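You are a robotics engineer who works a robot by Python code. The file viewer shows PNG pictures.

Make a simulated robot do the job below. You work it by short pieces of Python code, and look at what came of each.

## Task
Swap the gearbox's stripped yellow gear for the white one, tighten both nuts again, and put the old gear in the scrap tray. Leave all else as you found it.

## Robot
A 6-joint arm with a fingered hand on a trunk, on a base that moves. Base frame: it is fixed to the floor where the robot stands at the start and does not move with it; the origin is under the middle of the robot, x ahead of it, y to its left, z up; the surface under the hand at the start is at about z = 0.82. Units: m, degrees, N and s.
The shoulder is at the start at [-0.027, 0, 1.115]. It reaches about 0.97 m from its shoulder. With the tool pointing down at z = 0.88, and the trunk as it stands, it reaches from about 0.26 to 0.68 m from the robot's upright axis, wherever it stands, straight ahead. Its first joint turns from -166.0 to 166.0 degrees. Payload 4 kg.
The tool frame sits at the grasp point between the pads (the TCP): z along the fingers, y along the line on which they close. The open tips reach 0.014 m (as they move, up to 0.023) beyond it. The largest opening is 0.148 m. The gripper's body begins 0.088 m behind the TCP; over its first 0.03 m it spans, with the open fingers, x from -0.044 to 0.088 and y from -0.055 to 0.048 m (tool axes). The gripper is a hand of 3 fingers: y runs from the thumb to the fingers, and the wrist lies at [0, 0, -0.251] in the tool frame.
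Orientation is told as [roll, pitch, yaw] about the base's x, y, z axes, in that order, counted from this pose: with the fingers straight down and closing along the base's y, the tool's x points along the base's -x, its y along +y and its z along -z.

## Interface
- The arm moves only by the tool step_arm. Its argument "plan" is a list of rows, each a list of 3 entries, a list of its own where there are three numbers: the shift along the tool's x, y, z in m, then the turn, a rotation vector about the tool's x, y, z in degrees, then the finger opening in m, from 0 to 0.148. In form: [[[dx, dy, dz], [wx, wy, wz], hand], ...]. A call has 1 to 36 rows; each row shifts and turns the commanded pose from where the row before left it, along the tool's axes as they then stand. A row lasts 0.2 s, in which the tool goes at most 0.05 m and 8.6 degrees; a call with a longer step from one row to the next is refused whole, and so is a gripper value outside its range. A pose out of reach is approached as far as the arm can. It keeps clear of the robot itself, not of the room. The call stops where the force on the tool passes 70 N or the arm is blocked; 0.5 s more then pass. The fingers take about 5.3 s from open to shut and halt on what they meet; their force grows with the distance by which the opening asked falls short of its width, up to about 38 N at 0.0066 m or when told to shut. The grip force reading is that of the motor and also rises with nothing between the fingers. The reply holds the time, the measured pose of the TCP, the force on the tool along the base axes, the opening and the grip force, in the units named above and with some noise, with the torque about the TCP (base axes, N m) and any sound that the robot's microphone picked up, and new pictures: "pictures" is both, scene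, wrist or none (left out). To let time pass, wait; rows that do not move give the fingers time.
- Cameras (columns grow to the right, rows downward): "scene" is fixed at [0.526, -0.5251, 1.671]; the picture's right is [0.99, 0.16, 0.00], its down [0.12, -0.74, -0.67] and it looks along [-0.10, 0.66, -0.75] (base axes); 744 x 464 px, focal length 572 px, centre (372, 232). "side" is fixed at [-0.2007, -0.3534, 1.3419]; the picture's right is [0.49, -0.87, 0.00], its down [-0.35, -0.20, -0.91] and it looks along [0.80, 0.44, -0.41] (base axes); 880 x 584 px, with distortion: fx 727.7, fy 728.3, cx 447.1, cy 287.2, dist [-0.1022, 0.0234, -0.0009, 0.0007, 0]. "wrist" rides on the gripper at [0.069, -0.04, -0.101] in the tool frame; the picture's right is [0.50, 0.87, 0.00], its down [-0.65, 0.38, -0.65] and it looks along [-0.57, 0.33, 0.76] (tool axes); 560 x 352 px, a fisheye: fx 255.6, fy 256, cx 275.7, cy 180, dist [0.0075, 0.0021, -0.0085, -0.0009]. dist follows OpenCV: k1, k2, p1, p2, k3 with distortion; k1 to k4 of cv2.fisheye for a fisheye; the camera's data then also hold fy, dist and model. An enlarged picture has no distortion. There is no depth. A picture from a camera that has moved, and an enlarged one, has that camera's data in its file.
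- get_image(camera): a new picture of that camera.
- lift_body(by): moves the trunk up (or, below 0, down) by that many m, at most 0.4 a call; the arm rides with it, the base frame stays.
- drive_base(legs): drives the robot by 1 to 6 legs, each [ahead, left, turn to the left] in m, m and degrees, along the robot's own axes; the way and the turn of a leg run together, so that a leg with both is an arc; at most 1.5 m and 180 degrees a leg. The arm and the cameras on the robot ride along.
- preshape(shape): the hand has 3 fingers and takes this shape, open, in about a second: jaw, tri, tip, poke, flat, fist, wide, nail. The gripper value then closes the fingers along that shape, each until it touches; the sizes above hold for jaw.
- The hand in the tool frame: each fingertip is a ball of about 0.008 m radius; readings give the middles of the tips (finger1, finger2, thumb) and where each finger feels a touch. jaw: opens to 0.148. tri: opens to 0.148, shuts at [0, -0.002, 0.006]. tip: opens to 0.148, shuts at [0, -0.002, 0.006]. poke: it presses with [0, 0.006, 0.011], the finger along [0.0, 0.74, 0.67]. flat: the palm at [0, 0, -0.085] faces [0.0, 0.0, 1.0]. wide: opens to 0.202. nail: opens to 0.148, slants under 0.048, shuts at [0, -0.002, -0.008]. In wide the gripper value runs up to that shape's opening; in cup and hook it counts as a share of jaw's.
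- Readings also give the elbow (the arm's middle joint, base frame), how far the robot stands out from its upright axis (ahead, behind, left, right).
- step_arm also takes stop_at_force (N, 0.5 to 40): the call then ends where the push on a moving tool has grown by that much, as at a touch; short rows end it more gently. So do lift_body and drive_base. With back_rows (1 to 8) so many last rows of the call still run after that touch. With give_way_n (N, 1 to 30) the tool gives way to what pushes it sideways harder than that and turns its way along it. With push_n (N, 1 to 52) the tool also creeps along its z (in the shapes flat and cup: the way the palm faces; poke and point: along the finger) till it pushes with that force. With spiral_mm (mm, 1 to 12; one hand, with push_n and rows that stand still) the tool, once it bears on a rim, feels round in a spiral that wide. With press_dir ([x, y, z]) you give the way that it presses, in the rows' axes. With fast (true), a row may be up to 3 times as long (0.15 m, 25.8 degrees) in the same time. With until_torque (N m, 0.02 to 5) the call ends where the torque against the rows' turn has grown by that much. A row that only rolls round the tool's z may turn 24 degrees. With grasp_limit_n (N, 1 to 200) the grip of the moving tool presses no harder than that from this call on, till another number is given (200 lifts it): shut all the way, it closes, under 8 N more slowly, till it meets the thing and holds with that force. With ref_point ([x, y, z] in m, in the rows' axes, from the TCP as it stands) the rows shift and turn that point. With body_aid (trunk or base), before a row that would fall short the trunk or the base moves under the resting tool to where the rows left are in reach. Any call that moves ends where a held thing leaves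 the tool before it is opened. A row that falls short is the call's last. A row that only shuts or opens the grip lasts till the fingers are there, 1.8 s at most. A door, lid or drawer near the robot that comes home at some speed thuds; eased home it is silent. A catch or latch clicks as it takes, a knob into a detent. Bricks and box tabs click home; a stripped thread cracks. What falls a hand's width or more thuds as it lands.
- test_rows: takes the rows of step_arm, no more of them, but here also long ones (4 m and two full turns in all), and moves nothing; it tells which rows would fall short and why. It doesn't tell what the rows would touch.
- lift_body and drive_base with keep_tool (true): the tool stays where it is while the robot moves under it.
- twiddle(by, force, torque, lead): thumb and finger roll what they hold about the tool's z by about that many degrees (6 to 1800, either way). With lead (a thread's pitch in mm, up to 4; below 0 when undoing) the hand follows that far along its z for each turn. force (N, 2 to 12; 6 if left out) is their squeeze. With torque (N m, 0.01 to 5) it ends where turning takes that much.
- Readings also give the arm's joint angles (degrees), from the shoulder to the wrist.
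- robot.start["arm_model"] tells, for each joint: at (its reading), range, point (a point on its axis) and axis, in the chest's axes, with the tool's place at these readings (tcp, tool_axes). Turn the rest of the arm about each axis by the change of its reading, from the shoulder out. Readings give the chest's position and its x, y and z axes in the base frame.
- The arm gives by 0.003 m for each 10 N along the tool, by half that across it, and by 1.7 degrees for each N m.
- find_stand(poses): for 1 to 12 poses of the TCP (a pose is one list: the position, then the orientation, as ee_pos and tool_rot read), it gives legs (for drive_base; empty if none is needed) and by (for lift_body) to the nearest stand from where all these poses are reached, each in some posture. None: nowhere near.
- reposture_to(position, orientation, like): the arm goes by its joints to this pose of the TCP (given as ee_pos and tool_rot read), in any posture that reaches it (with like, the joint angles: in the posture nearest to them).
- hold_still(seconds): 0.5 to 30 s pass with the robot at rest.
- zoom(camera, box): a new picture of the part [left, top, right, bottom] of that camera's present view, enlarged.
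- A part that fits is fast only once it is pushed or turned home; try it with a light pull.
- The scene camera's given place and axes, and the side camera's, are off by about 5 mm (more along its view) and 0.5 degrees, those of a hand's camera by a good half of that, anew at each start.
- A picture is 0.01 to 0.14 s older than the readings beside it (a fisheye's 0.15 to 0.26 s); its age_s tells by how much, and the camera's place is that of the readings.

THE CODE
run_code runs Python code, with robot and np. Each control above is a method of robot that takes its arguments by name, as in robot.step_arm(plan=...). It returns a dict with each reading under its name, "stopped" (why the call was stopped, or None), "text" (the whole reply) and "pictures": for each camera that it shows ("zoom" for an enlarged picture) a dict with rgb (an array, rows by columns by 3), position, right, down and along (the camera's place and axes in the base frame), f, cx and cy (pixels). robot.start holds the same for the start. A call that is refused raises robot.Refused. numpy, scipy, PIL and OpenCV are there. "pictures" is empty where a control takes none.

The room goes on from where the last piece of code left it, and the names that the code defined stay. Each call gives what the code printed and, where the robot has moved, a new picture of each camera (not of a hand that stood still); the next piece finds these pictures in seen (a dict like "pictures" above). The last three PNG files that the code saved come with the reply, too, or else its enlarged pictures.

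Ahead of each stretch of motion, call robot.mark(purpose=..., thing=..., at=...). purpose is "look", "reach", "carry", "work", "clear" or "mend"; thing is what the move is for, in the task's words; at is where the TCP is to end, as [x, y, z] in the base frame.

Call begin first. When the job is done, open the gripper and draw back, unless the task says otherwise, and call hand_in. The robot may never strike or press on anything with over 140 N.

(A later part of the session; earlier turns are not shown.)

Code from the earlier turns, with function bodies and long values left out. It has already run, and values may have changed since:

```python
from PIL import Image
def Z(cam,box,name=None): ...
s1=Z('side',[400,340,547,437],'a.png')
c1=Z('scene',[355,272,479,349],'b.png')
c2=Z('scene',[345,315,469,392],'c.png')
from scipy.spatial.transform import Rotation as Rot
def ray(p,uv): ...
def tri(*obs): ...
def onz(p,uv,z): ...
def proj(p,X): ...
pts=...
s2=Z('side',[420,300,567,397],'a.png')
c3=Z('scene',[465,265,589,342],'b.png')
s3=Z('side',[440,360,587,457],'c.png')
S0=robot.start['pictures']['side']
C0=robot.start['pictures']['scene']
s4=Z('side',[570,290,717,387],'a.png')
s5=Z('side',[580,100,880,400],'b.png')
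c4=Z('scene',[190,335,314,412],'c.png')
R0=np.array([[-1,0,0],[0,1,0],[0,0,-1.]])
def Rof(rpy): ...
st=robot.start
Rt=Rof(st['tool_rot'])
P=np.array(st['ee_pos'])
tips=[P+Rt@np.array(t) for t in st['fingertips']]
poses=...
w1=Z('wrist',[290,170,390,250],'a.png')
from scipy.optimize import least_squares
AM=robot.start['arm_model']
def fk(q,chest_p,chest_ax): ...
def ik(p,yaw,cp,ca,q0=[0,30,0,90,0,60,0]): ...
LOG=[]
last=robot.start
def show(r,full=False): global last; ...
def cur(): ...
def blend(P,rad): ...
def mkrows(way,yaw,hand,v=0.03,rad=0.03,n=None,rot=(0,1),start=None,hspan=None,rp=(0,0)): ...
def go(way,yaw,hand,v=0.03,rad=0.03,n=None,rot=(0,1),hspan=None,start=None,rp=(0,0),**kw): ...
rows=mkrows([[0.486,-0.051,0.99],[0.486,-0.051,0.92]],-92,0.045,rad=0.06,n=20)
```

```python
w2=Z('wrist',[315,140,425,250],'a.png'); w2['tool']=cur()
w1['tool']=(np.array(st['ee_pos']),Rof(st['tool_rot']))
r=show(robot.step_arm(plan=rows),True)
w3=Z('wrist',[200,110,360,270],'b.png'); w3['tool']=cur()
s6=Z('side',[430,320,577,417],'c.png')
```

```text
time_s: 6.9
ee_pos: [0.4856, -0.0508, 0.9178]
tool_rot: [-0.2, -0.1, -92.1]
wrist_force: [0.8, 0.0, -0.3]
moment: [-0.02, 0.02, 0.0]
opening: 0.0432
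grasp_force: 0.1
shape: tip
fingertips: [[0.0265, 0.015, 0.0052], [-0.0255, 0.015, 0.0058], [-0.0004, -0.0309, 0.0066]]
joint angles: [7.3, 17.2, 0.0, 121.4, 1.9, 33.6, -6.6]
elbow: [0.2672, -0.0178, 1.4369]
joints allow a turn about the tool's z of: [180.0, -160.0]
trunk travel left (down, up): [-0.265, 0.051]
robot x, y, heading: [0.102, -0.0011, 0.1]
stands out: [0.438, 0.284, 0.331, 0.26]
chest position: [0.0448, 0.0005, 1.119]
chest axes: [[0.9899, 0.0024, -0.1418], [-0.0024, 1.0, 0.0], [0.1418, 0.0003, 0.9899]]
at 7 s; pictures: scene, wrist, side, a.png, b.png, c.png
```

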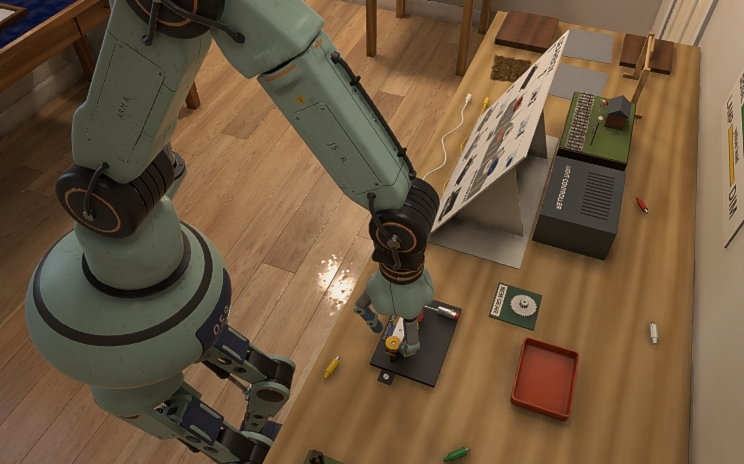

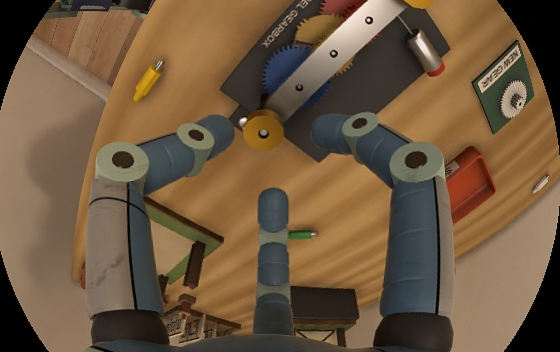

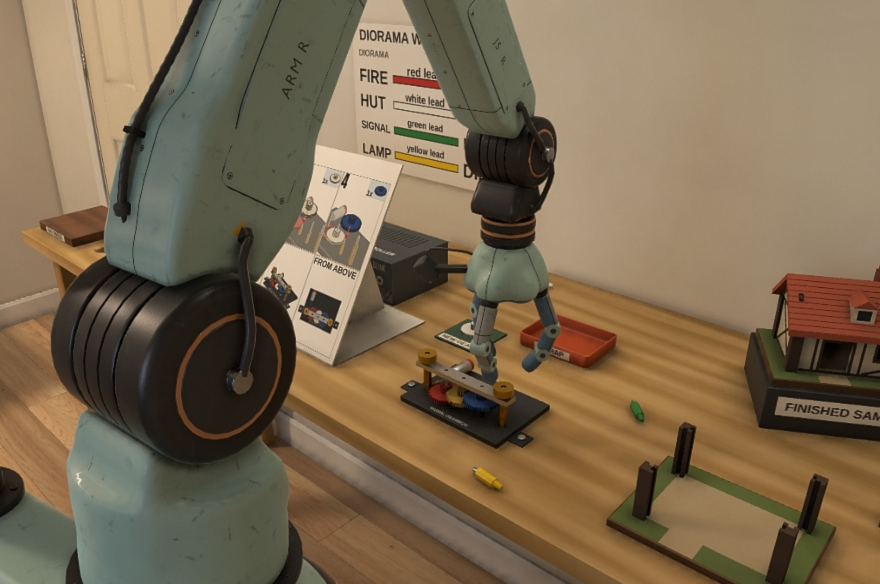

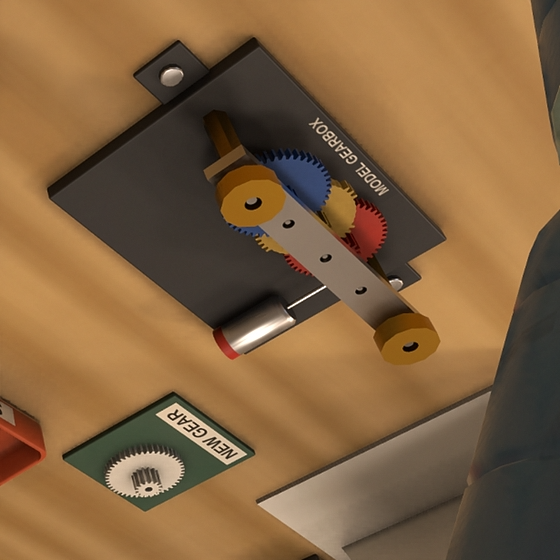

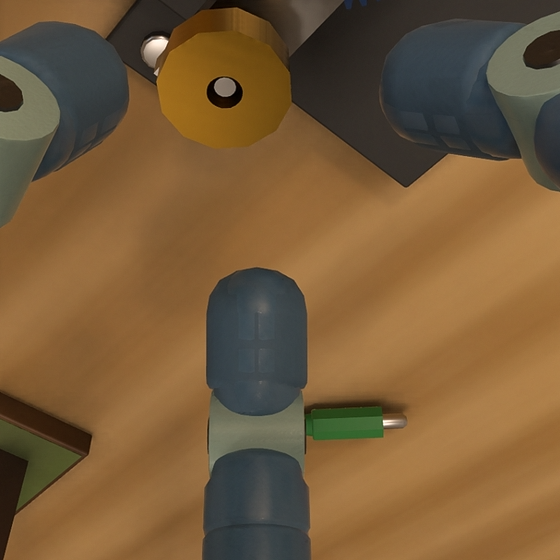

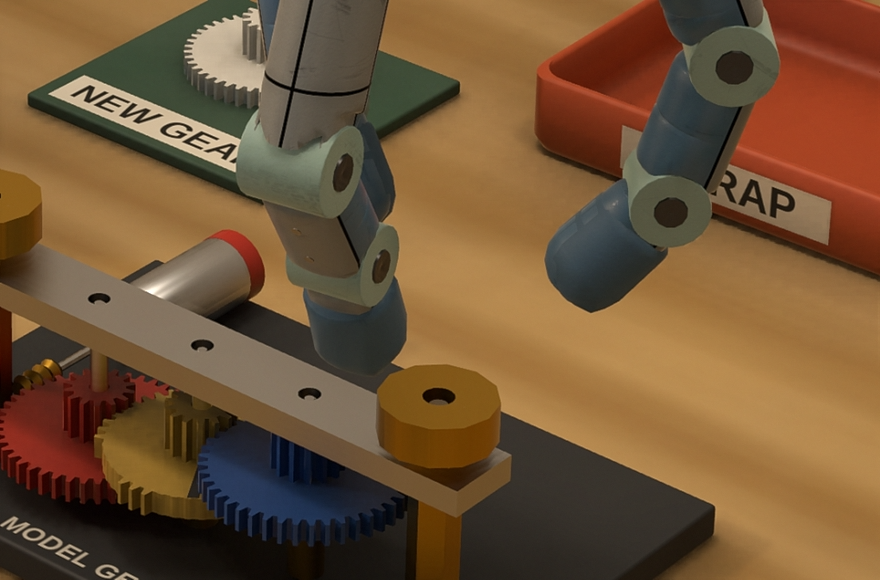

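```python
w4=Z('wrist',[215,0,395,180],'a.png'); w4['tool']=cur()
w5=Z('wrist',[455,35,555,135],'b.png'); w5['tool']=cur()
c5=Z('scene',[335,295,459,372],'c.png')
for p in (w2,w3,w4,w5,c5,s6): print({k:v for k,v in p.items() if k not in('rgb','tool')})
P,Rt=cur()
tips=[P+Rt@np.array(t) for t in last['fingertips']]
for t in tips: print(t,proj(s6,t),proj(c5,t),proj(w3,t))
print(robot.get_image(camera='wrist').keys())
```

```text
{'position': array([ 0.3257, -0.3372,  1.2066]), 'right': array([-0.5036,  0.864 , -0.    ]), 'down': array([0.6527, 0.3805, 0.6551]), 'along': array([ 0.566 ,  0.3298, -0.7555]), 'f': 1070.0, 'cx': -166.2, 'cy': 205.0, 'age_s': 0.249}
{'position': array([0.4484, 0.0202, 1.0216]), 'right': array([ 0.8831,  0.4692, -0.0058]), 'down': array([ 0.3587, -0.6672,  0.653 ]), 'along': array([ 0.3025, -0.5786, -0.7574]), 'f': 829.6, 'cx': 263.8, 'cy': 242.6, 'age_s': 0.256}
{'position': array([0.4484, 0.0202, 1.0216]), 'right': array([ 0.8831,  0.4692, -0.0058]), 'down': array([ 0.3587, -0.6672,  0.653 ]), 'along': array([ 0.3025, -0.5786, -0.7574]), 'f': 600.9, 'cx': 181.8, 'cy': 559.8, 'age_s': 0.256}
{'position': array([0.4484, 0.0202, 1.0216]), 'right': array([ 0.8831,  0.4692, -0.0058]), 'down': array([ 0.3587, -0.6672,  0.653 ]), 'along': array([ 0.3025, -0.5786, -0.7574]), 'f': 290.0, 'cx': -62.0, 'cy': 621.7, 'age_s': 0.256}
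{'position': array([ 0.526 , -0.5251,  1.671 ]), 'right': array([0.9878, 0.1559, 0.    ]), 'down': array([ 0.1162, -0.7364, -0.6664]), 'along': array([-0.1039,  0.6583, -0.7456]), 'f': 3429.4, 'cx': 222.0, 'cy': -377.0, 'age_s': 0.035}
{'position': array([-0.2007, -0.3534,  1.3419]), 'right': array([ 0.4851, -0.8745,  0.    ]), 'down': array([-0.3548, -0.1968, -0.914 ]), 'along': array([ 0.7993,  0.4433, -0.4057]), 'f': 4314.2, 'cx': 103.4, 'cy': -194.2, 'age_s': 0.048}
[ 0.5015 -0.0249  0.9125] [364.6751 190.9356] [427.6999 136.0734] [439.3971  95.6475]
[ 0.4996 -0.0768  0.912 ] [596.2682 259.1306] [396.0615 308.4559] [265.6726 304.5551]
[ 0.4547 -0.0501  0.9113] [376.189  330.6345] [235.9601 196.1446] [87.5725 92.0908]
dict_keys(['stopped', 'text', 'taken', 'pictures'])
at 7 s; pictures: a.png, b.png, c.png
```

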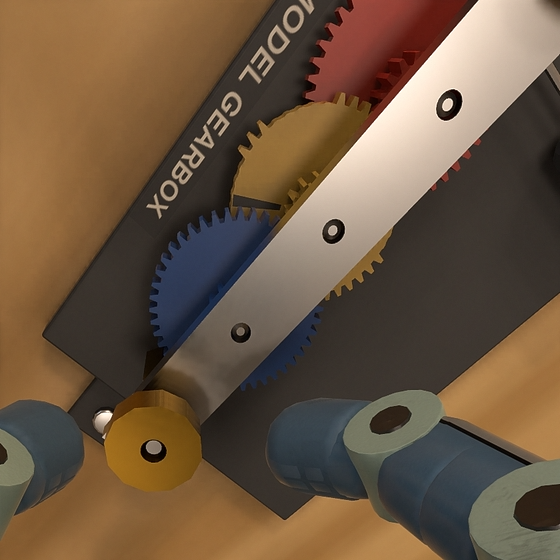

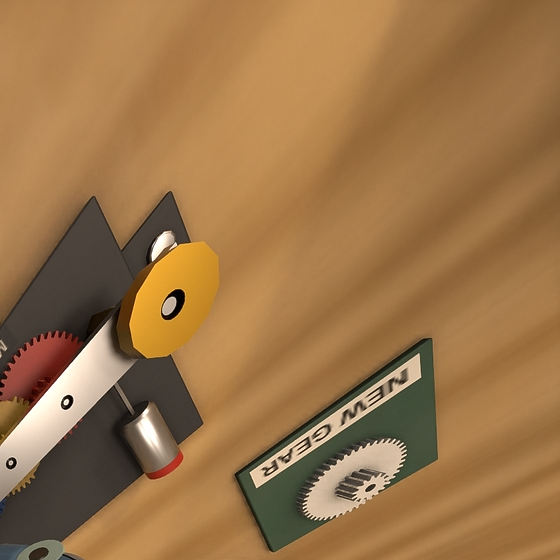

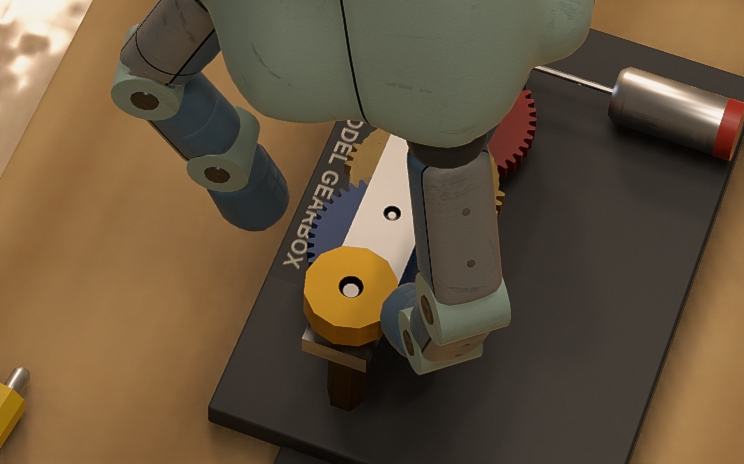

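```python
OBS=[]  # (pic, camname, posekey, pointname, uv, sigma_px)
def add(p,cam,key,d,s=1.0):
    for k,uv in d.items(): OBS.append((p,cam,key,k,np.array(uv,float),s))
add(s1,'side',None,{'nutA':(164.5,76.5),'h1':(278,179.5),'h2':(381,226),'h3':(488,274.5),'nutB':(617.5,276.5)})
add(s1,'side',None,{'pFL':(6,334),'pBL':(338,142)},3)
add(c1,'scene',None,{'nutA':(382.5,72.5),'h1':(342,187),'h2':(308,267),'h3':(272,351),'nutB':(231,424.5)})
add(c1,'scene',None,{'pFL':(285,108),'pBL':(641,221)},2)
add(s2,'side',None,{'white':(332,135.5)});add(c3,'scene',None,{'white':(357.5,222.5)})
add(s2,'side',None,{'m1':(86,213),'m2':(285,110),'m3':(521,201),'m4':(325,315)},3)
add(c3,'scene',None,{'m1':(205,104),'m2':(464,182),'m3':(412,391),'m4':(141,307)},2)
add(s3,'side',None,{'pFR':(337,498),'pBR':(653,266),'screw':(487,456)},3)
add(c2,'scene',None,{'pFR':(149,288),'pBR':(537,425),'screw':(246,371)},2)
add(w1,'wrist','a',{'nutA':(427,425),'h1':(372.5,366.5),'h2':(330,335.5),'h3':(285,303),'nutB':(238,290),'white':(182,551.5)})
add(w1,'wrist','a',{'pFR':(250,116),'pBR':(44,260),'screw':(163,144),'pFL':(478,299),'m4':(207,453),'m1':(299,512),'m3':(89,516)},2)
add(w2,'wrist','b',{'nutA':(410,346.5),'h1':(361,291),'h2':(325.5,258),'h3':(288.5,223.5),'nutB':(253,204),'white':(148.5,489)})
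add(w2,'wrist','b',{'pFR':(256,46),'pBR':(48,196),'screw':(171.5,76),'pFL':(446,240),'m4':(173,395),'m1':(255,455),'m3':(63,458)},2)
add(w4,'wrist','c',{'h1':(449,104.5),'h2':(333.5,231.5),'h3':(240.5,333),'nutB':(153,451)})
add(w4,'wrist','c',{'pFR':(42,335),'pBR':(284,520)},2)
add(w3,'wrist','c',{'nutB':(224.5,92.5)})
add(w5,'wrist','c',{'nutA':(173,305),'h1':(67.5,402),'h2':(11,463),'white':(371,488.5)})
add(w5,'wrist','c',{'pFL':(94,195),'pBL':(203,423),'m1':(432,338),'m4':(238,474),'m3':(273,552),'m2':(438,459)},2)
TOOL={'c':w4['tool']}
add(s6,'side',None,{'@c,t,0,-1':(343,172),'@c,t,1,-1':(381,265),'@c,2,0,1':(734,67),'@c,2,1,1':(671,212)},2)
add(c5,'scene',None,{'@c,t,0,-1':(144,100.5),'@c,t,1,-1':(216,175),'@c,2,0,1':(427,309),'@c,2,1,1':(408,340)},2)
add(w4,'wrist','c',{'@c,1,1,-1':(391,419),'@c,1,0,-1':(547,511)},4)
FIX={}
def corr(p,dc,dp=None):
    Rc=np.array([p['right'],p['down'],p['along']],float).T
    U,_,Vt=np.linalg.svd(Rc);Rc=U@Vt
    pos=np.array(p['position'])+Rc@dc[:3];Rn=Rc@Rot.from_rotvec(dc[3:]).as_matrix()
    if dp is not None:
        Q=Rot.from_rotvec(dp[3:]).as_matrix();t=p['tool'][0]
        pos=t+Q@(pos-t)+dp[:3];Rn=Q@Rn
    q={k:v for k,v in p.items()};q.update(position=pos,right=Rn[:,0],down=Rn[:,1],along=Rn[:,2]);return q
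def BA(verbose=True):
    global CAL,PT,PE
    names=sorted({o[3] for o in OBS if o[3][0]!='@'});keys=sorted({o[2] for o in OBS if o[2]}|set(TOOL))
    X0=np.array([tri(*[(o[0],o[4]) for o in OBS if o[3]==n])[0] for n in names])
    x0=np.r_[np.zeros(18+6*len(keys)),[0.055,-0.035,0.042,-0.008,0.055,-0.035,0.042,-0.008,0.0095,0.009],X0.ravel()]
    def un(x):
        cal=dict(zip(('scene','side','wrist'),x[:18].reshape(3,6)));i=18+6*len(keys)
        return cal,dict(zip(keys,x[18:i].reshape(-1,6))),x[i:i+10],dict(zip(names,x[i+10:].reshape(-1,3)))
    def f(x):
        cal,pe,g,pt=un(x);res=[];cache={}
        for p,cam,key,n,uv,s in OBS:
            if id(p) not in cache: cache[id(p)]=corr(p,cal[cam],pe[key] if key else None)
            if n[0]=='@':
                k,fi,j,sd=n[1:].split(',');j=int(j);sd=int(sd)
                az=np.radians({'t':-90,'1':30,'2':150}[fi]);o=0 if fi=='t' else 4
                er=np.array([np.cos(az),np.sin(az),0]);et=np.array([-np.sin(az),np.cos(az),0])
                v=er*g[o+2*j]+et*sd*g[8+j]+np.array([0,0,g[o+2*j+1]])
                X=TOOL[k][0]+pe[k][:3]+Rot.from_rotvec(pe[k][3:]).as_matrix()@TOOL[k][1]@v
            else: X=pt[n]
            res+=list((proj(cache[id(p)],X)-uv)/s)
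        for c in ('scene','side'): res+=list(cal[c]/np.array([.004,.004,.008,.007,.007,.007]))
        res+=list(cal['wrist']/np.array([.002,.002,.004,.004,.004,.004]))
        for k in keys: res+=list(pe[k]/np.array([.0005]*3+[.002]*3))
        res+=[(pt['h1'][2]-pt['h3'][2])/.0001,(pt['nutA'][2]-pt['nutB'][2])/.0002,(pt['pFL'][2]-pt['pBL'][2])/.0003,(pt['pFR'][2]-pt['pBR'][2])/.0003,(pt['pFR'][2]-pt['pFL'][2])/.0003,(pt['m1'][2]-pt['m2'][2])/.0003,(pt['m4'][2]-pt['m3'][2])/.0003]
        for n,(v,s) in FIX.items(): res+=list((pt[n]-np.array(v))/np.array(s))
        return np.array(res)
    r=least_squares(f,x0,x_scale=0.001,loss='soft_l1')
    CAL,PE,g,PT=un(r.x)
    sd=np.sqrt(np.diag(np.linalg.inv(r.jac.T@r.jac)));_,_,_,SD=un(sd)
    if verbose:
        print('rms',np.sqrt(np.mean(r.fun**2)),'g',g)
        for c in CAL: print(c,CAL[c][:3]*1000,np.degrees(CAL[c][3:]))
        for c in PE: print(c,PE[c][:3]*1000,np.degrees(PE[c][3:]))
        for n in names: print(n,PT[n],SD[n]*1000)
        for i,o in enumerate(OBS):
            e=r.fun[2*i:2*i+2]
            if np.abs(e).max()>2: print('out',o[1:4],e)
BA()
```

```text
rms 0.3333909148191499 g [ 0.0574 -0.0449  0.0395 -0.0164  0.0556 -0.0439  0.0453 -0.0118  0.009
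  0.0084]
scene [0.9748 2.4801 1.4411] [ 0.269  -0.3846 -0.1044]
side [ 2.7577 -2.9984  0.5173] [-0.0827 -0.0004  0.0236]
wrist [1.4211 0.7974 4.9041] [0.144  0.0387 0.0265]
a [-0.0525 -0.0569 -0.0523] [-0.0262 -0.0134 -0.0009]
b [-0.1912  0.006  -0.0681] [-0.0382  0.0476 -0.0491]
c [0.1939 0.0931 0.115 ] [ 0.0148 -0.0487  0.0403]
h1 [0.5007 0.0337 0.8729] [0.8653 0.7515 2.8417]
h2 [0.4945 0.0055 0.8729] [0.8117 0.6766 2.8447]
h3 [ 0.4882 -0.0227  0.8729] [0.7607 0.6152 2.8395]
m1 [0.652  0.1385 0.8254] [1.4439 1.384  3.1308]
m2 [0.7291 0.1215 0.8254] [1.6145 1.4405 3.1353]
m3 [0.7119 0.0444 0.825 ] [1.4091 1.2009 3.0947]
m4 [0.6346 0.0614 0.825 ] [1.2449 1.1415 3.0903]
nutA [0.5079 0.0657 0.8858] [0.9404 0.8539 2.8326]
nutB [ 0.4812 -0.0548  0.8858] [0.6985 0.553  2.8173]
pBL [0.5873 0.066  0.8293] [1.1515 1.0552 2.9442]
pBR [ 0.5529 -0.0888  0.8294] [0.8372 0.6839 2.9213]
pFL [0.4789 0.0902 0.8293] [1.0594 1.0169 2.9295]
pFR [ 0.4449 -0.0648  0.8293] [0.7767 0.6756 2.915 ]
screw [ 0.4745 -0.0843  0.8278] [0.8152 0.7649 2.9624]
white [0.6942 0.0898 0.841 ] [1.3563 1.1932 3.0579]
at 7 s; pictures: none, as the robot has not moved
```

```python
from PIL import ImageDraw
def K(p,cam): return corr(p,CAL[cam])
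def circ(c,r,n=48): return [np.array(c)+r*np.array([np.cos(t),np.sin(t),0]) for t in np.linspace(0,2*np.pi,n+1)]
def overlay(p,cam,name,balls=(),lines=(),dots=(),sc=1):
    q=K(p,cam);im=Image.fromarray(p['rgb']);im=im.resize((im.width*sc,im.height*sc),Image.LANCZOS);d=ImageDraw.Draw(im)
    for b in balls:
        u,v=proj(q,b)*sc;rr=sc*0.008*q['f']/((b-q['position'])@q['along']);d.ellipse([u-rr,v-rr,u+rr,v+rr],outline=(0,255,0))
    for l in lines: d.line([tuple(proj(q,x)*sc) for x in l],fill=(0,255,255))
    for x in dots:
        u,v=proj(q,x)*sc;d.line([u-4,v,u+4,v],fill=(255,0,255));d.line([u,v-4,u,v+4],fill=(255,0,255))
    im.save(name)
def tipsW():
    P,Rt=cur();return [P+Rt@np.array(t) for t in last['fingertips']]
overlay(s6,'side','a.png',tipsW());overlay(c5,'scene','b.png',tipsW());overlay(w3,'wrist','c.png',tipsW())
```

```text
at 7 s; pictures: a.png, b.png, c.png
```

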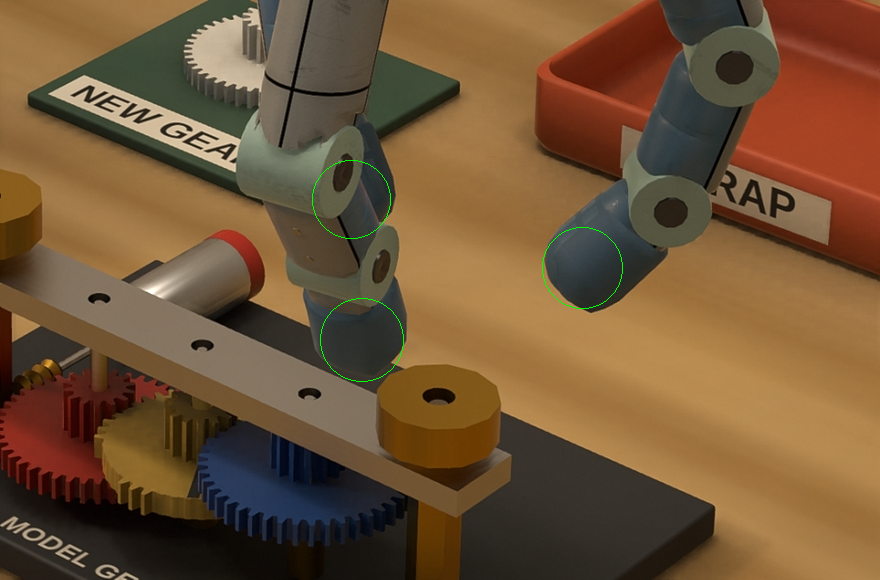

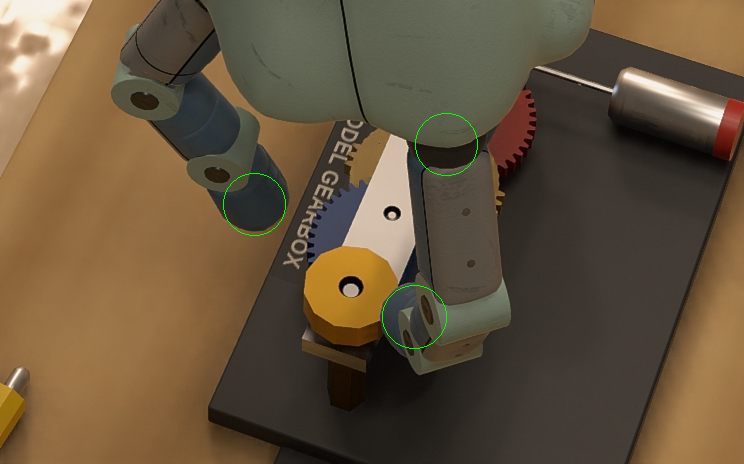

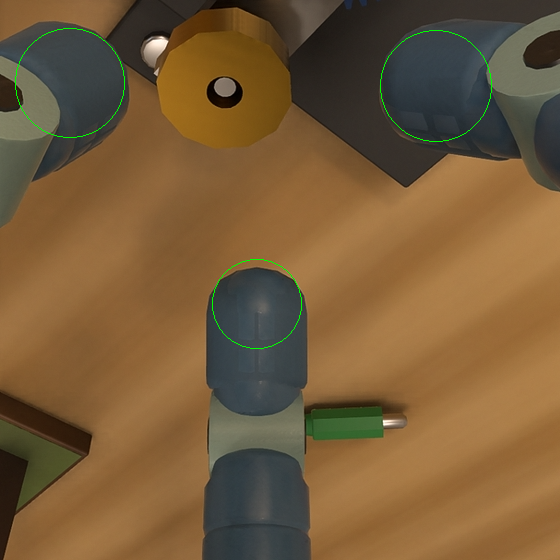

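```python
FIX['nutB']=([0.4812,-0.0548,0.8848],[.01,.01,.0004])
BA()
def zat(p,cam,uv,xy):
    o,d=ray(K(p,cam),uv);t=((np.array(xy[:2])-o[:2])@d[:2])/(d[:2]@d[:2]);return o[2]+t*d[2]
def front(c,r,cam_p): 
    d=np.array(cam_p[:2])-c[:2];return c[:2]+r*d/np.linalg.norm(d)
sp=K(s1,'side')['position']
def rad(p,cam,c,du): q=K(p,cam);return du/2*((c-q['position'])@q['along'])/q['f']
rn=rad(s1,'side',PT['nutB'],680-556);print('nut r',rn,[zat(s1,'side',(617,v),front(PT['nutB'],rn,sp)) for v in (310,349)])
rw=rad(s2,'side',PT['white'],421-243);rp_=rad(s2,'side',PT['white'],363-302);print('gear r',rw,rp_,[zat(s2,'side',(332,v),front(PT['white'],rw,sp)) for v in (212,230)],[zat(s2,'side',(332,v),front(PT['white'],rp_,sp)) for v in (150,184)])
print('blue',[zat(s1,'side',(486,v),front(PT['h3'],rw,sp)) for v in (407,428)],zat(s1,'side',(486,366),front(PT['h3'],rp_,sp)))
print('yellow',[zat(s1,'side',(378,v),front(PT['h2'],rw-.002,sp)) for v in (381,401)],zat(s1,'side',(378,345),front(PT['h2'],rp_,sp)))
print('red',[zat(s1,'side',(278,v),front(PT['h1'],rw,sp)) for v in (364,385)],zat(s1,'side',(278,268),PT['h1']))
ub=(PT['nutA']-PT['nutB']);ub[2]=0;ub/=np.linalg.norm(ub);nb=np.array([ub[1],-ub[0],0]);print('bar az',np.degrees(np.arctan2(ub[1],ub[0])))
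zb=PT['h2'][2]
for uv in [(98,126),(637,372),(690,337)]:
    X=onz(K(s1,'side'),uv,zb);print('bar corner',(X-PT['h2'])@ub,(X-PT['h2'])@nb)
X=onz(K(s1,'side'),(637,372),zb);print('bar bottom',zat(s1,'side',(636,399),X))
for k in ('nutA','h1','h3','nutB'): print(k,(PT[k]-PT['h2'])@ub,(PT[k]-PT['h2'])@nb)
print('table',zat(s3,'side',(337,528),PT['pFR']),zat(s2,'side',(325,324),PT['m4']))
```

```text
rms 0.3331422786111266 g [ 0.0574 -0.044   0.0395 -0.0155  0.0556 -0.043   0.0453 -0.0109  0.0089
  0.0084]
scene [0.9984 2.899  1.8825] [ 0.2593 -0.3852 -0.1009]
side [ 2.7185 -2.3198  0.6678] [-0.0928  0.0008  0.0254]
wrist [1.4452 0.2137 5.5764] [0.1495 0.0347 0.0266]
a [-0.0566 -0.0607 -0.0483] [-0.0246 -0.0134 -0.0011]
b [-0.1905 -0.0005 -0.0648] [-0.0375  0.0467 -0.0502]
c [0.1998 0.1064 0.0826] [ 0.0129 -0.0469  0.0414]
h1 [0.5008 0.0338 0.8719] [0.8624 0.7477 0.4693]
h2 [0.4945 0.0055 0.8719] [0.8094 0.6745 0.4902]
h3 [ 0.4883 -0.0227  0.8719] [0.7589 0.6146 0.4662]
m1 [0.6521 0.1386 0.8244] [1.4255 1.3694 0.9989]
m2 [0.7292 0.1215 0.8243] [1.5885 1.4315 1.0084]
m3 [0.712  0.0445 0.824 ] [1.3865 1.1978 0.9383]
m4 [0.6347 0.0615 0.824 ] [1.2295 1.1353 0.9299]
nutA [0.5079 0.0658 0.8848] [0.9367 0.848  0.4388]
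nutB [ 0.4812 -0.0548  0.8848] [0.6969 0.5538 0.3963]
pBL [0.5874 0.0661 0.8283] [1.1443 1.0523 0.6844]
pBR [ 0.5529 -0.0888  0.8284] [0.8343 0.6854 0.6396]
pFL [0.4789 0.0902 0.8283] [1.0572 1.0083 0.6423]
pFR [ 0.4449 -0.0648  0.8284] [0.7769 0.6764 0.6147]
screw [ 0.4745 -0.0843  0.8268] [0.8152 0.7667 0.918 ]
white [0.6943 0.0899 0.8399] [1.3325 1.1853 0.8135]
nut r 0.012393920010132281 [np.float64(0.8848411533852101), np.float64(0.8758144102895331)]
gear r 0.022898535409566705 0.007847250898784094 [np.float64(0.8298015374446969), np.float64(0.8246465588734448)] [np.float64(0.8397395190363165), np.float64(0.8299639833415751)]
blue [np.float64(0.8548114784537898), np.float64(0.8497730728518202)] 0.8548296324532731
yellow [np.float64(0.8471846999512997), np.float64(0.8422749997301614)] 0.8475897636462422
red [np.float64(0.8402640043970238), np.float64(0.8350113554909737)] 0.8498234439392303
bar az 77.51737512729224
bar corner 0.07348340952251693 -0.00900516445486596
bar corner -0.07388910429038537 -0.008785448831224082
bar corner -0.07415047648220419 0.008416616307693768
bar bottom 0.8655953470888327
nutA 0.061696007380273275 3.9538162367736064e-05
h1 0.028894167953231263 -3.208290033669994e-05
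h3 -0.028942798396971905 -2.656274781790157e-05
nutB -0.06176549749207841 3.953816236773852e-05
table 0.8213745776655553 0.821511610373704
at 7 s; pictures: none, as the robot has not moved
```

```python
t=Z('side',[325,222,370,262],'c.png')
NB=PT['nutB'].copy();NA=PT['nutA'].copy()
robot.mark(purpose='reach',thing='near nut',at=[NB[0],NB[1],0.8875])
r=go([[NB[0],NB[1],0.905],[NB[0],NB[1],0.8882]],-92,0.034,v=0.012,rad=0.008)
def look(c=None,lines=(),dots=(),balls=True,wbox=(215,95,335,215)):
    global LS,LC,LW
    c=cur()[0]-[0,0,0.012] if c is None else np.array(c)
    u,v=proj(K(S0,'side'),c);LS=Z('side',[int(u-55),int(v-37),int(u+55),int(v+36)])
    u,v=proj(K(C0,'scene'),c);v=min(v,432);LC=Z('scene',[int(u-50),int(v-31),int(u+50),int(v+31)])
    LW=Z('wrist',list(wbox));LW['tool']=cur()
    b=tipsW() if balls else ()
    overlay(LS,'side','a.png',b,lines,dots);overlay(LC,'scene','b.png',b,lines,dots);overlay(LW,'wrist','c.png',b,lines,dots)
look(wbox=(205,110,345,250))
Image.fromarray(t['rgb']).save('b.png')
```

```text
time_s: 8.0 | ee_pos: [0.4814, -0.0538, 0.8891] | tool_rot: [0.2, 0.1, -92.1] | wrist_force: [-0.6, -0.5, -0.7] | moment: [-0.02, -0.02, -0.01] | opening: 0.0328 | grasp_force: 0.0 | fingertips: [[0.0209, 0.0119, 0.0061], [-0.0212, 0.0118, 0.0059], [0.0003, -0.0254, 0.0058]] | joints allow a turn about the tool's z of: [180.0, -160.0]
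at 8 s; pictures: scene, wrist, side, a.png, c.png, b.png
```

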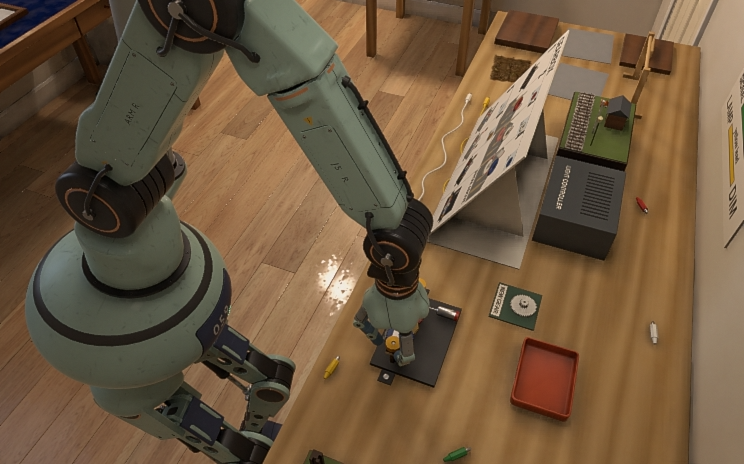

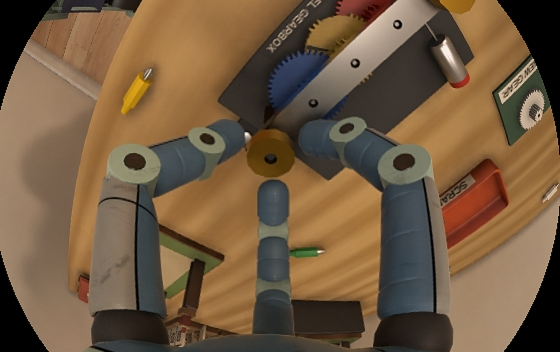

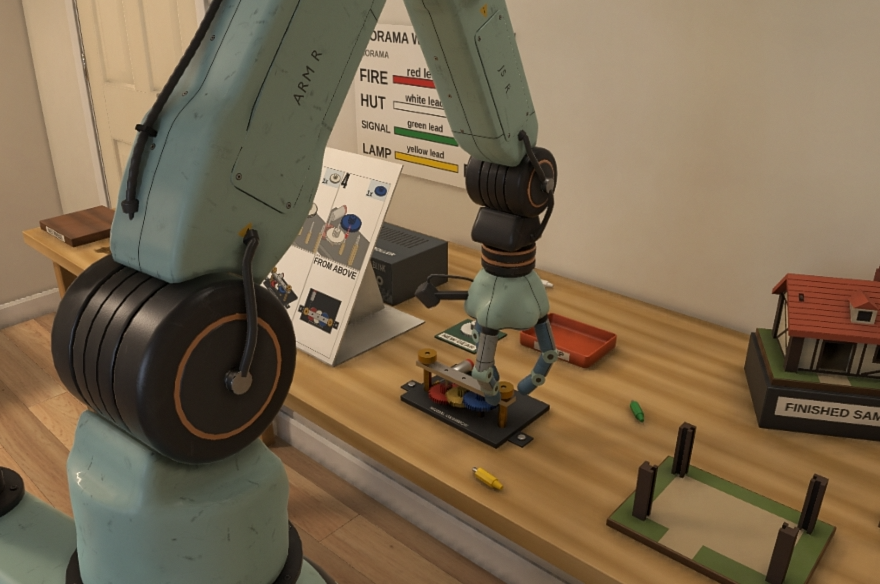

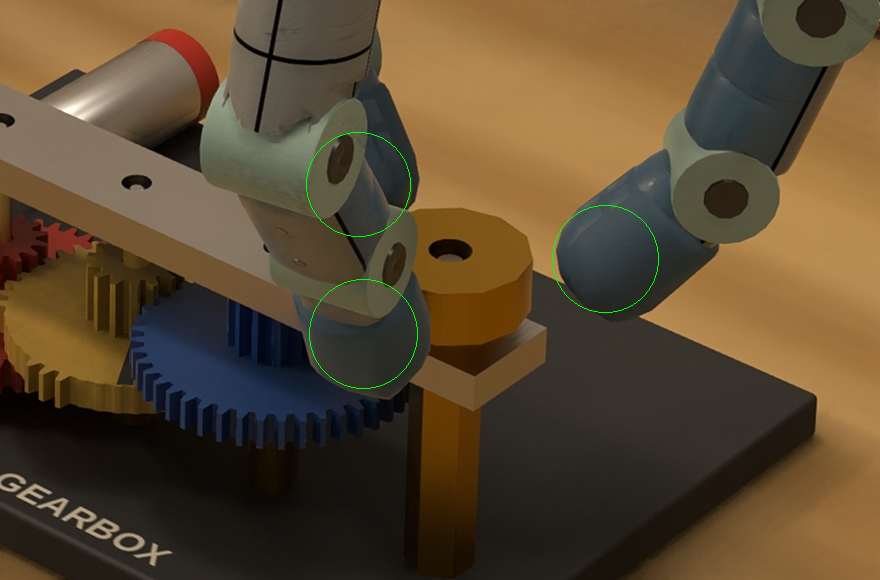

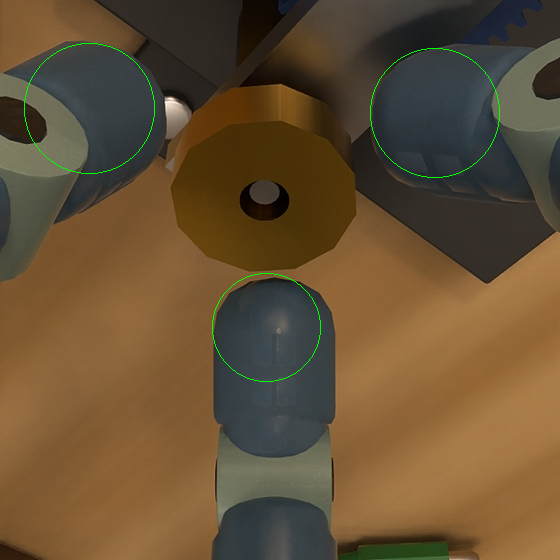

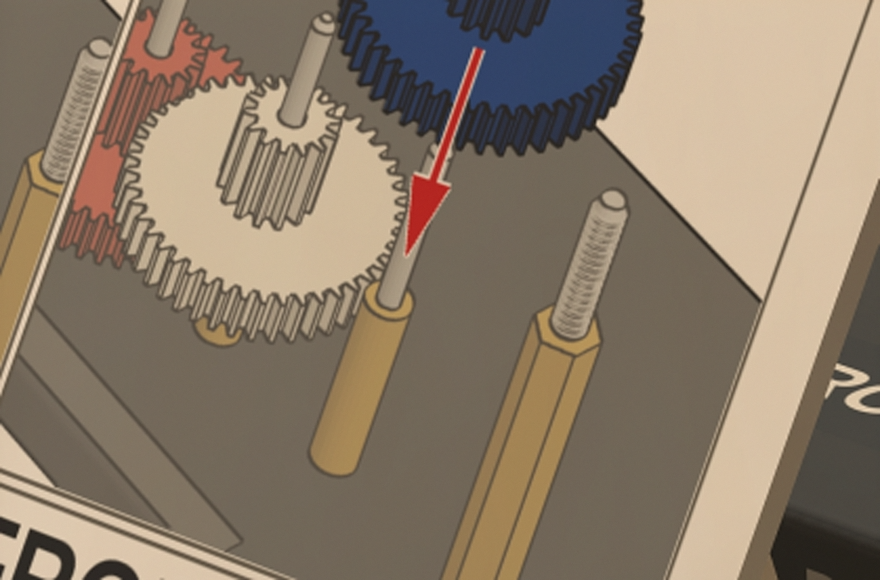

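```python
LW0=LW;LS0=LS
robot.mark(purpose='work',thing='near nut',at=[NB[0],NB[1],0.890])
r=show(robot.twiddle(by=-360,force=10,lead=-0.8))
look(c=NB-[0,0,0.008],wbox=(205,110,345,250),dots=[NB+[0,0,k*0.001] for k in range(3)],balls=False)
```

```text
time_s: 37.2 | ee_pos: [0.4799, -0.0549, 0.8893] | tool_rot: [0.4, 0.3, -91.8] | wrist_force: [0.3, -0.2, -0.2] | mean force: [-0.2, -0.22, -0.3] | moment: [0.0, 0.02, -0.05] | opening: 0.0283 | grasp_force: 0.1 | fingertips: [[0.0201, 0.0122, 0.0067], [-0.0199, 0.0106, 0.0063], [-0.0001, -0.0221, 0.0058]] | fingers rolled: -360.0 | strokes: 4
at 37 s; pictures: scene, wrist, side, a.png, b.png, c.png
```

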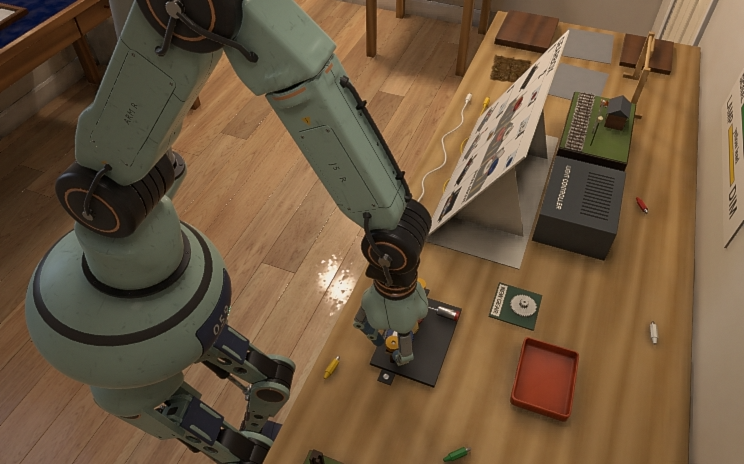

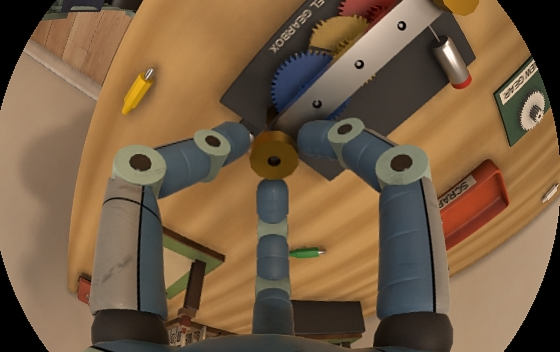

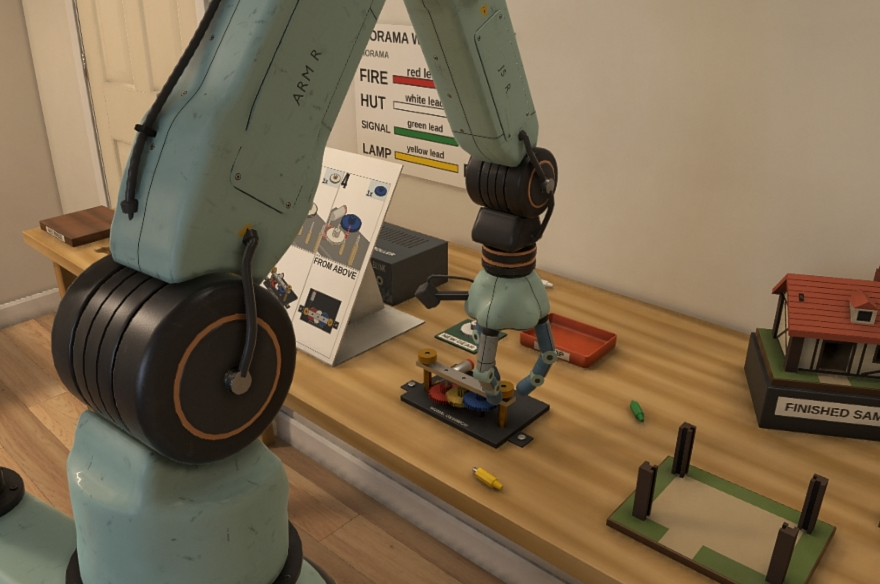

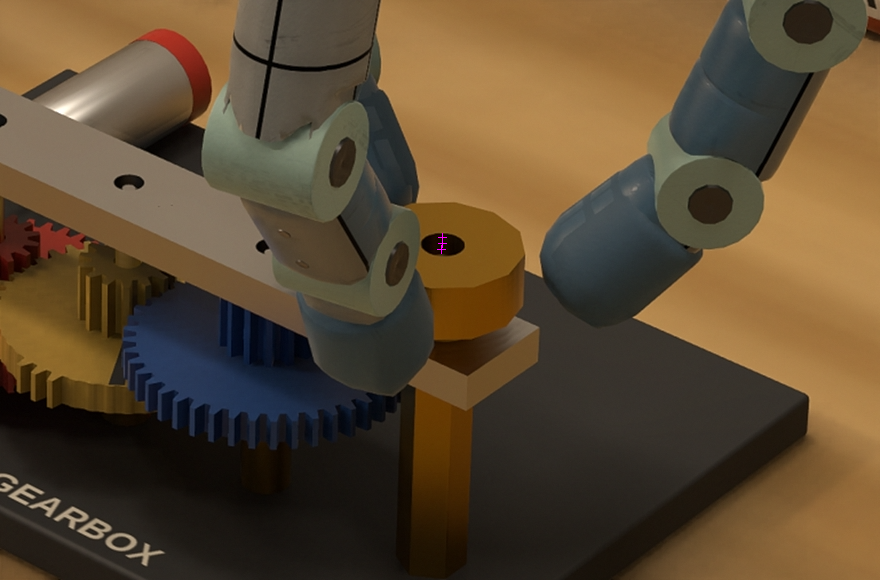

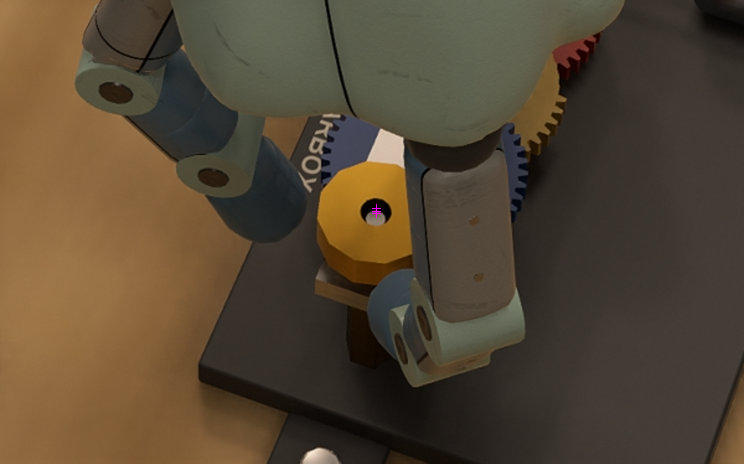

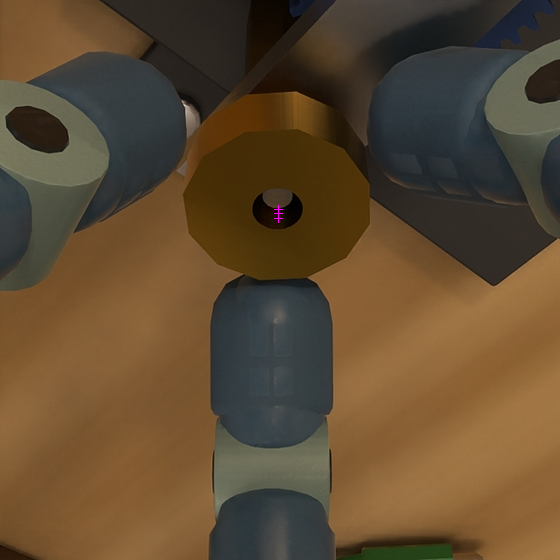

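```python
robot.mark(purpose='work',thing='near nut',at=[NB[0],NB[1],0.895])
r=show(robot.twiddle(by=-1800,force=6,lead=-1.0))
look(c=NB-[0,0,0.004],wbox=(205,110,345,250),dots=[NB+[0,0,k*0.002] for k in range(6)],balls=False)
```

```text
time_s: 89.3 | ee_pos: [0.4808, -0.0538, 0.8937] | tool_rot: [0.0, -0.1, 48.4] | wrist_force: [-0.5, -0.1, -0.4] | moment: [-0.03, 0.02, 0.01] | opening: 0.0204 | grasp_force: 4.3 | fingertips: [[0.0148, 0.0087, 0.0049], [-0.0161, 0.0106, 0.007], [0.0001, -0.0181, 0.0065]] | touch: [[0.011, 0.0059, 0.0059], [-0.0119, 0.0054, 0.0061], [0.0002, -0.0123, 0.0065]] | fingers rolled: -860.0 | strokes: 6 | stopped: it has come off its thread and is still held
at 89 s; pictures: scene, wrist, side, a.png, b.png, c.png
```

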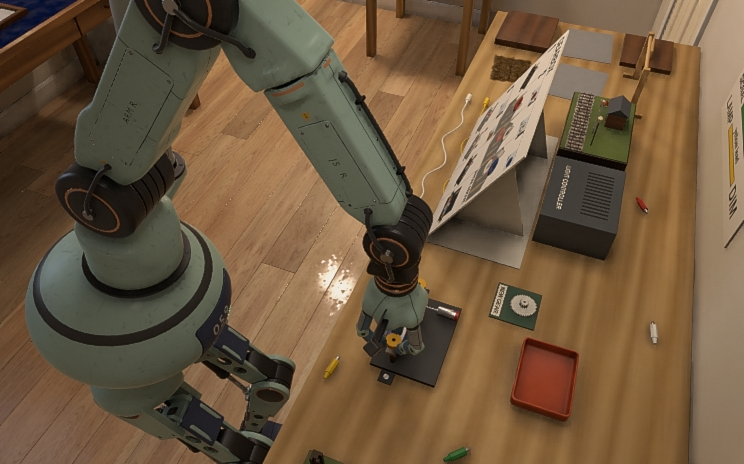

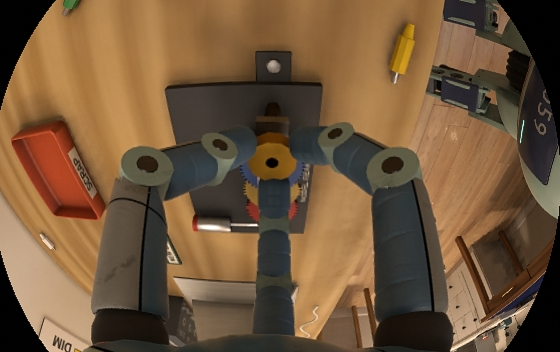

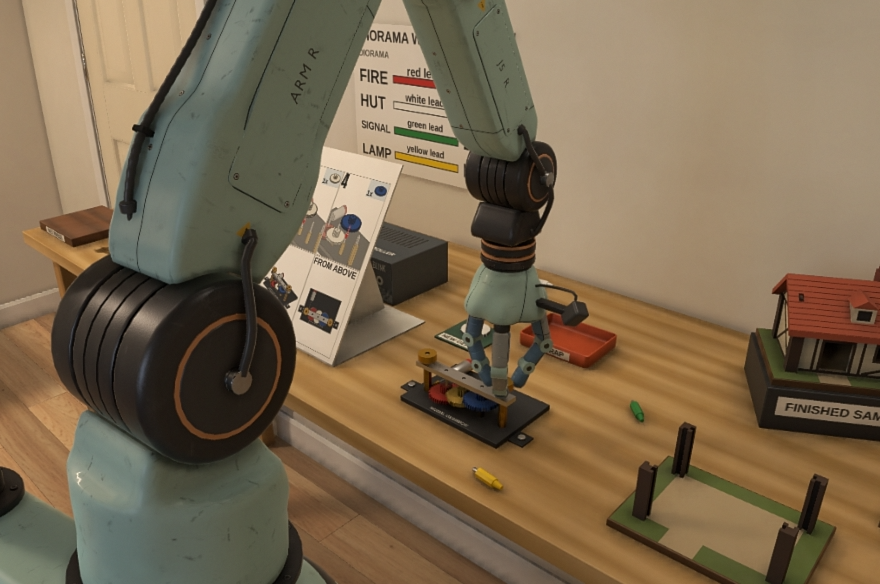

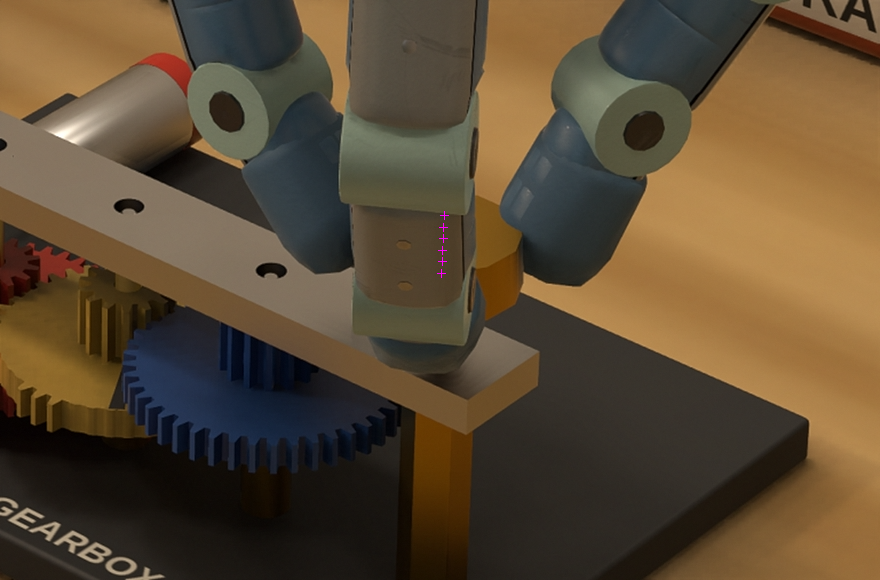

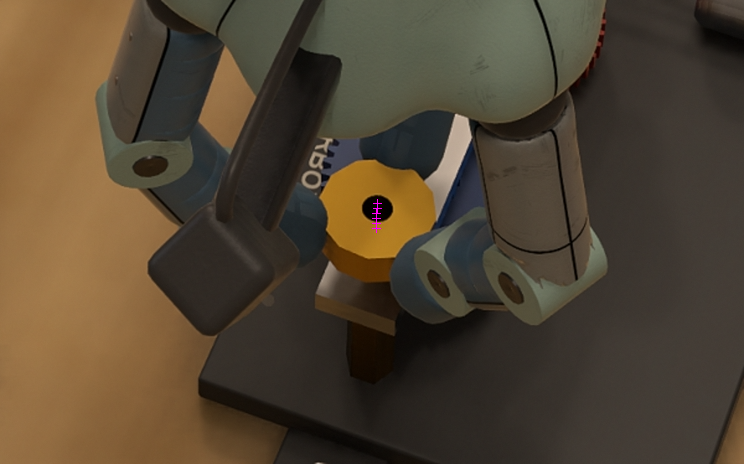

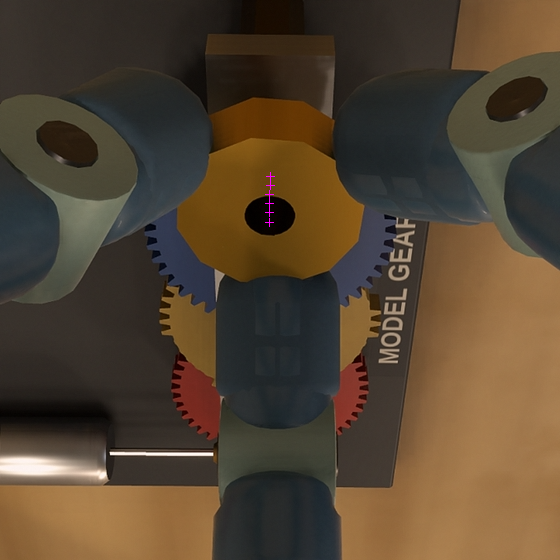

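```python
w6=LW
BC=np.array([0.612,-0.060,0.821]);RB=BC-0.055*ub;RA=BC+0.055*ub
P,_=cur()
robot.mark(purpose='carry',thing='near nut',at=[RB[0],RB[1],0.835])
r=go([[P[0],P[1],0.925],[RB[0],RB[1],0.905],[RB[0],RB[1],0.840]],-30,0.0,v=0.02,rad=0.02,rot=(0.08,0.9),grasp_limit_n=6)
def down(d,hand,step=0.001,F=2.0,**kw):
    n=int(round(d/step));_,R=cur()
    return show(robot.step_arm(plan=[[(R.T@np.array([0,0,-step])).tolist(),[0,0,0],hand]]*n,stop_at_force=F,**kw))
if not r['stopped']: r=down(0.010,0.0)
look(wbox=(205,110,345,250),balls=False)
```

```text
time_s: 93.3 | ee_pos: [0.6004, -0.1152, 0.8435] | tool_rot: [-0.2, -0.1, -29.8] | wrist_force: [0.4, 0.0, -0.3] | moment: [0.03, 0.0, -0.02] | opening: 0.02 | grasp_force: 3.8 | fingertips: [[0.0144, 0.0093, 0.0068], [-0.0142, 0.0101, 0.0068], [0.0001, -0.0181, 0.0065]] | touch: [[0.011, 0.0048, 0.0059], [-0.0108, 0.0053, 0.0056], [-0.0003, -0.0115, 0.0064]] | joints allow a turn about the tool's z of: [240.0, -90.0]
time_s: 95.5 | ee_pos: [0.6007, -0.1144, 0.8366] | tool_rot: [-0.2, -0.1, -29.8] | wrist_force: [-0.3, 0.2, 0.6] | moment: [0.03, -0.04, 0.03] | opening: 0.0196 | grasp_force: 4.6 | fingertips: [[0.0144, 0.0093, 0.0068], [-0.0148, 0.0101, 0.0059], [0.0001, -0.0181, 0.0065]] | touch: [[0.0106, 0.0053, 0.0057], [-0.0115, 0.0053, 0.0056], [-0.0007, -0.012, 0.0056]] | joints allow a turn about the tool's z of: [240.0, -90.0] | stopped in row 9: the force on the tool changed by as much as was asked; the commanded pose now lies on the row's line, as far along as the tool got
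at 96 s; pictures: scene, wrist, side, a.png, b.png, c.png
```

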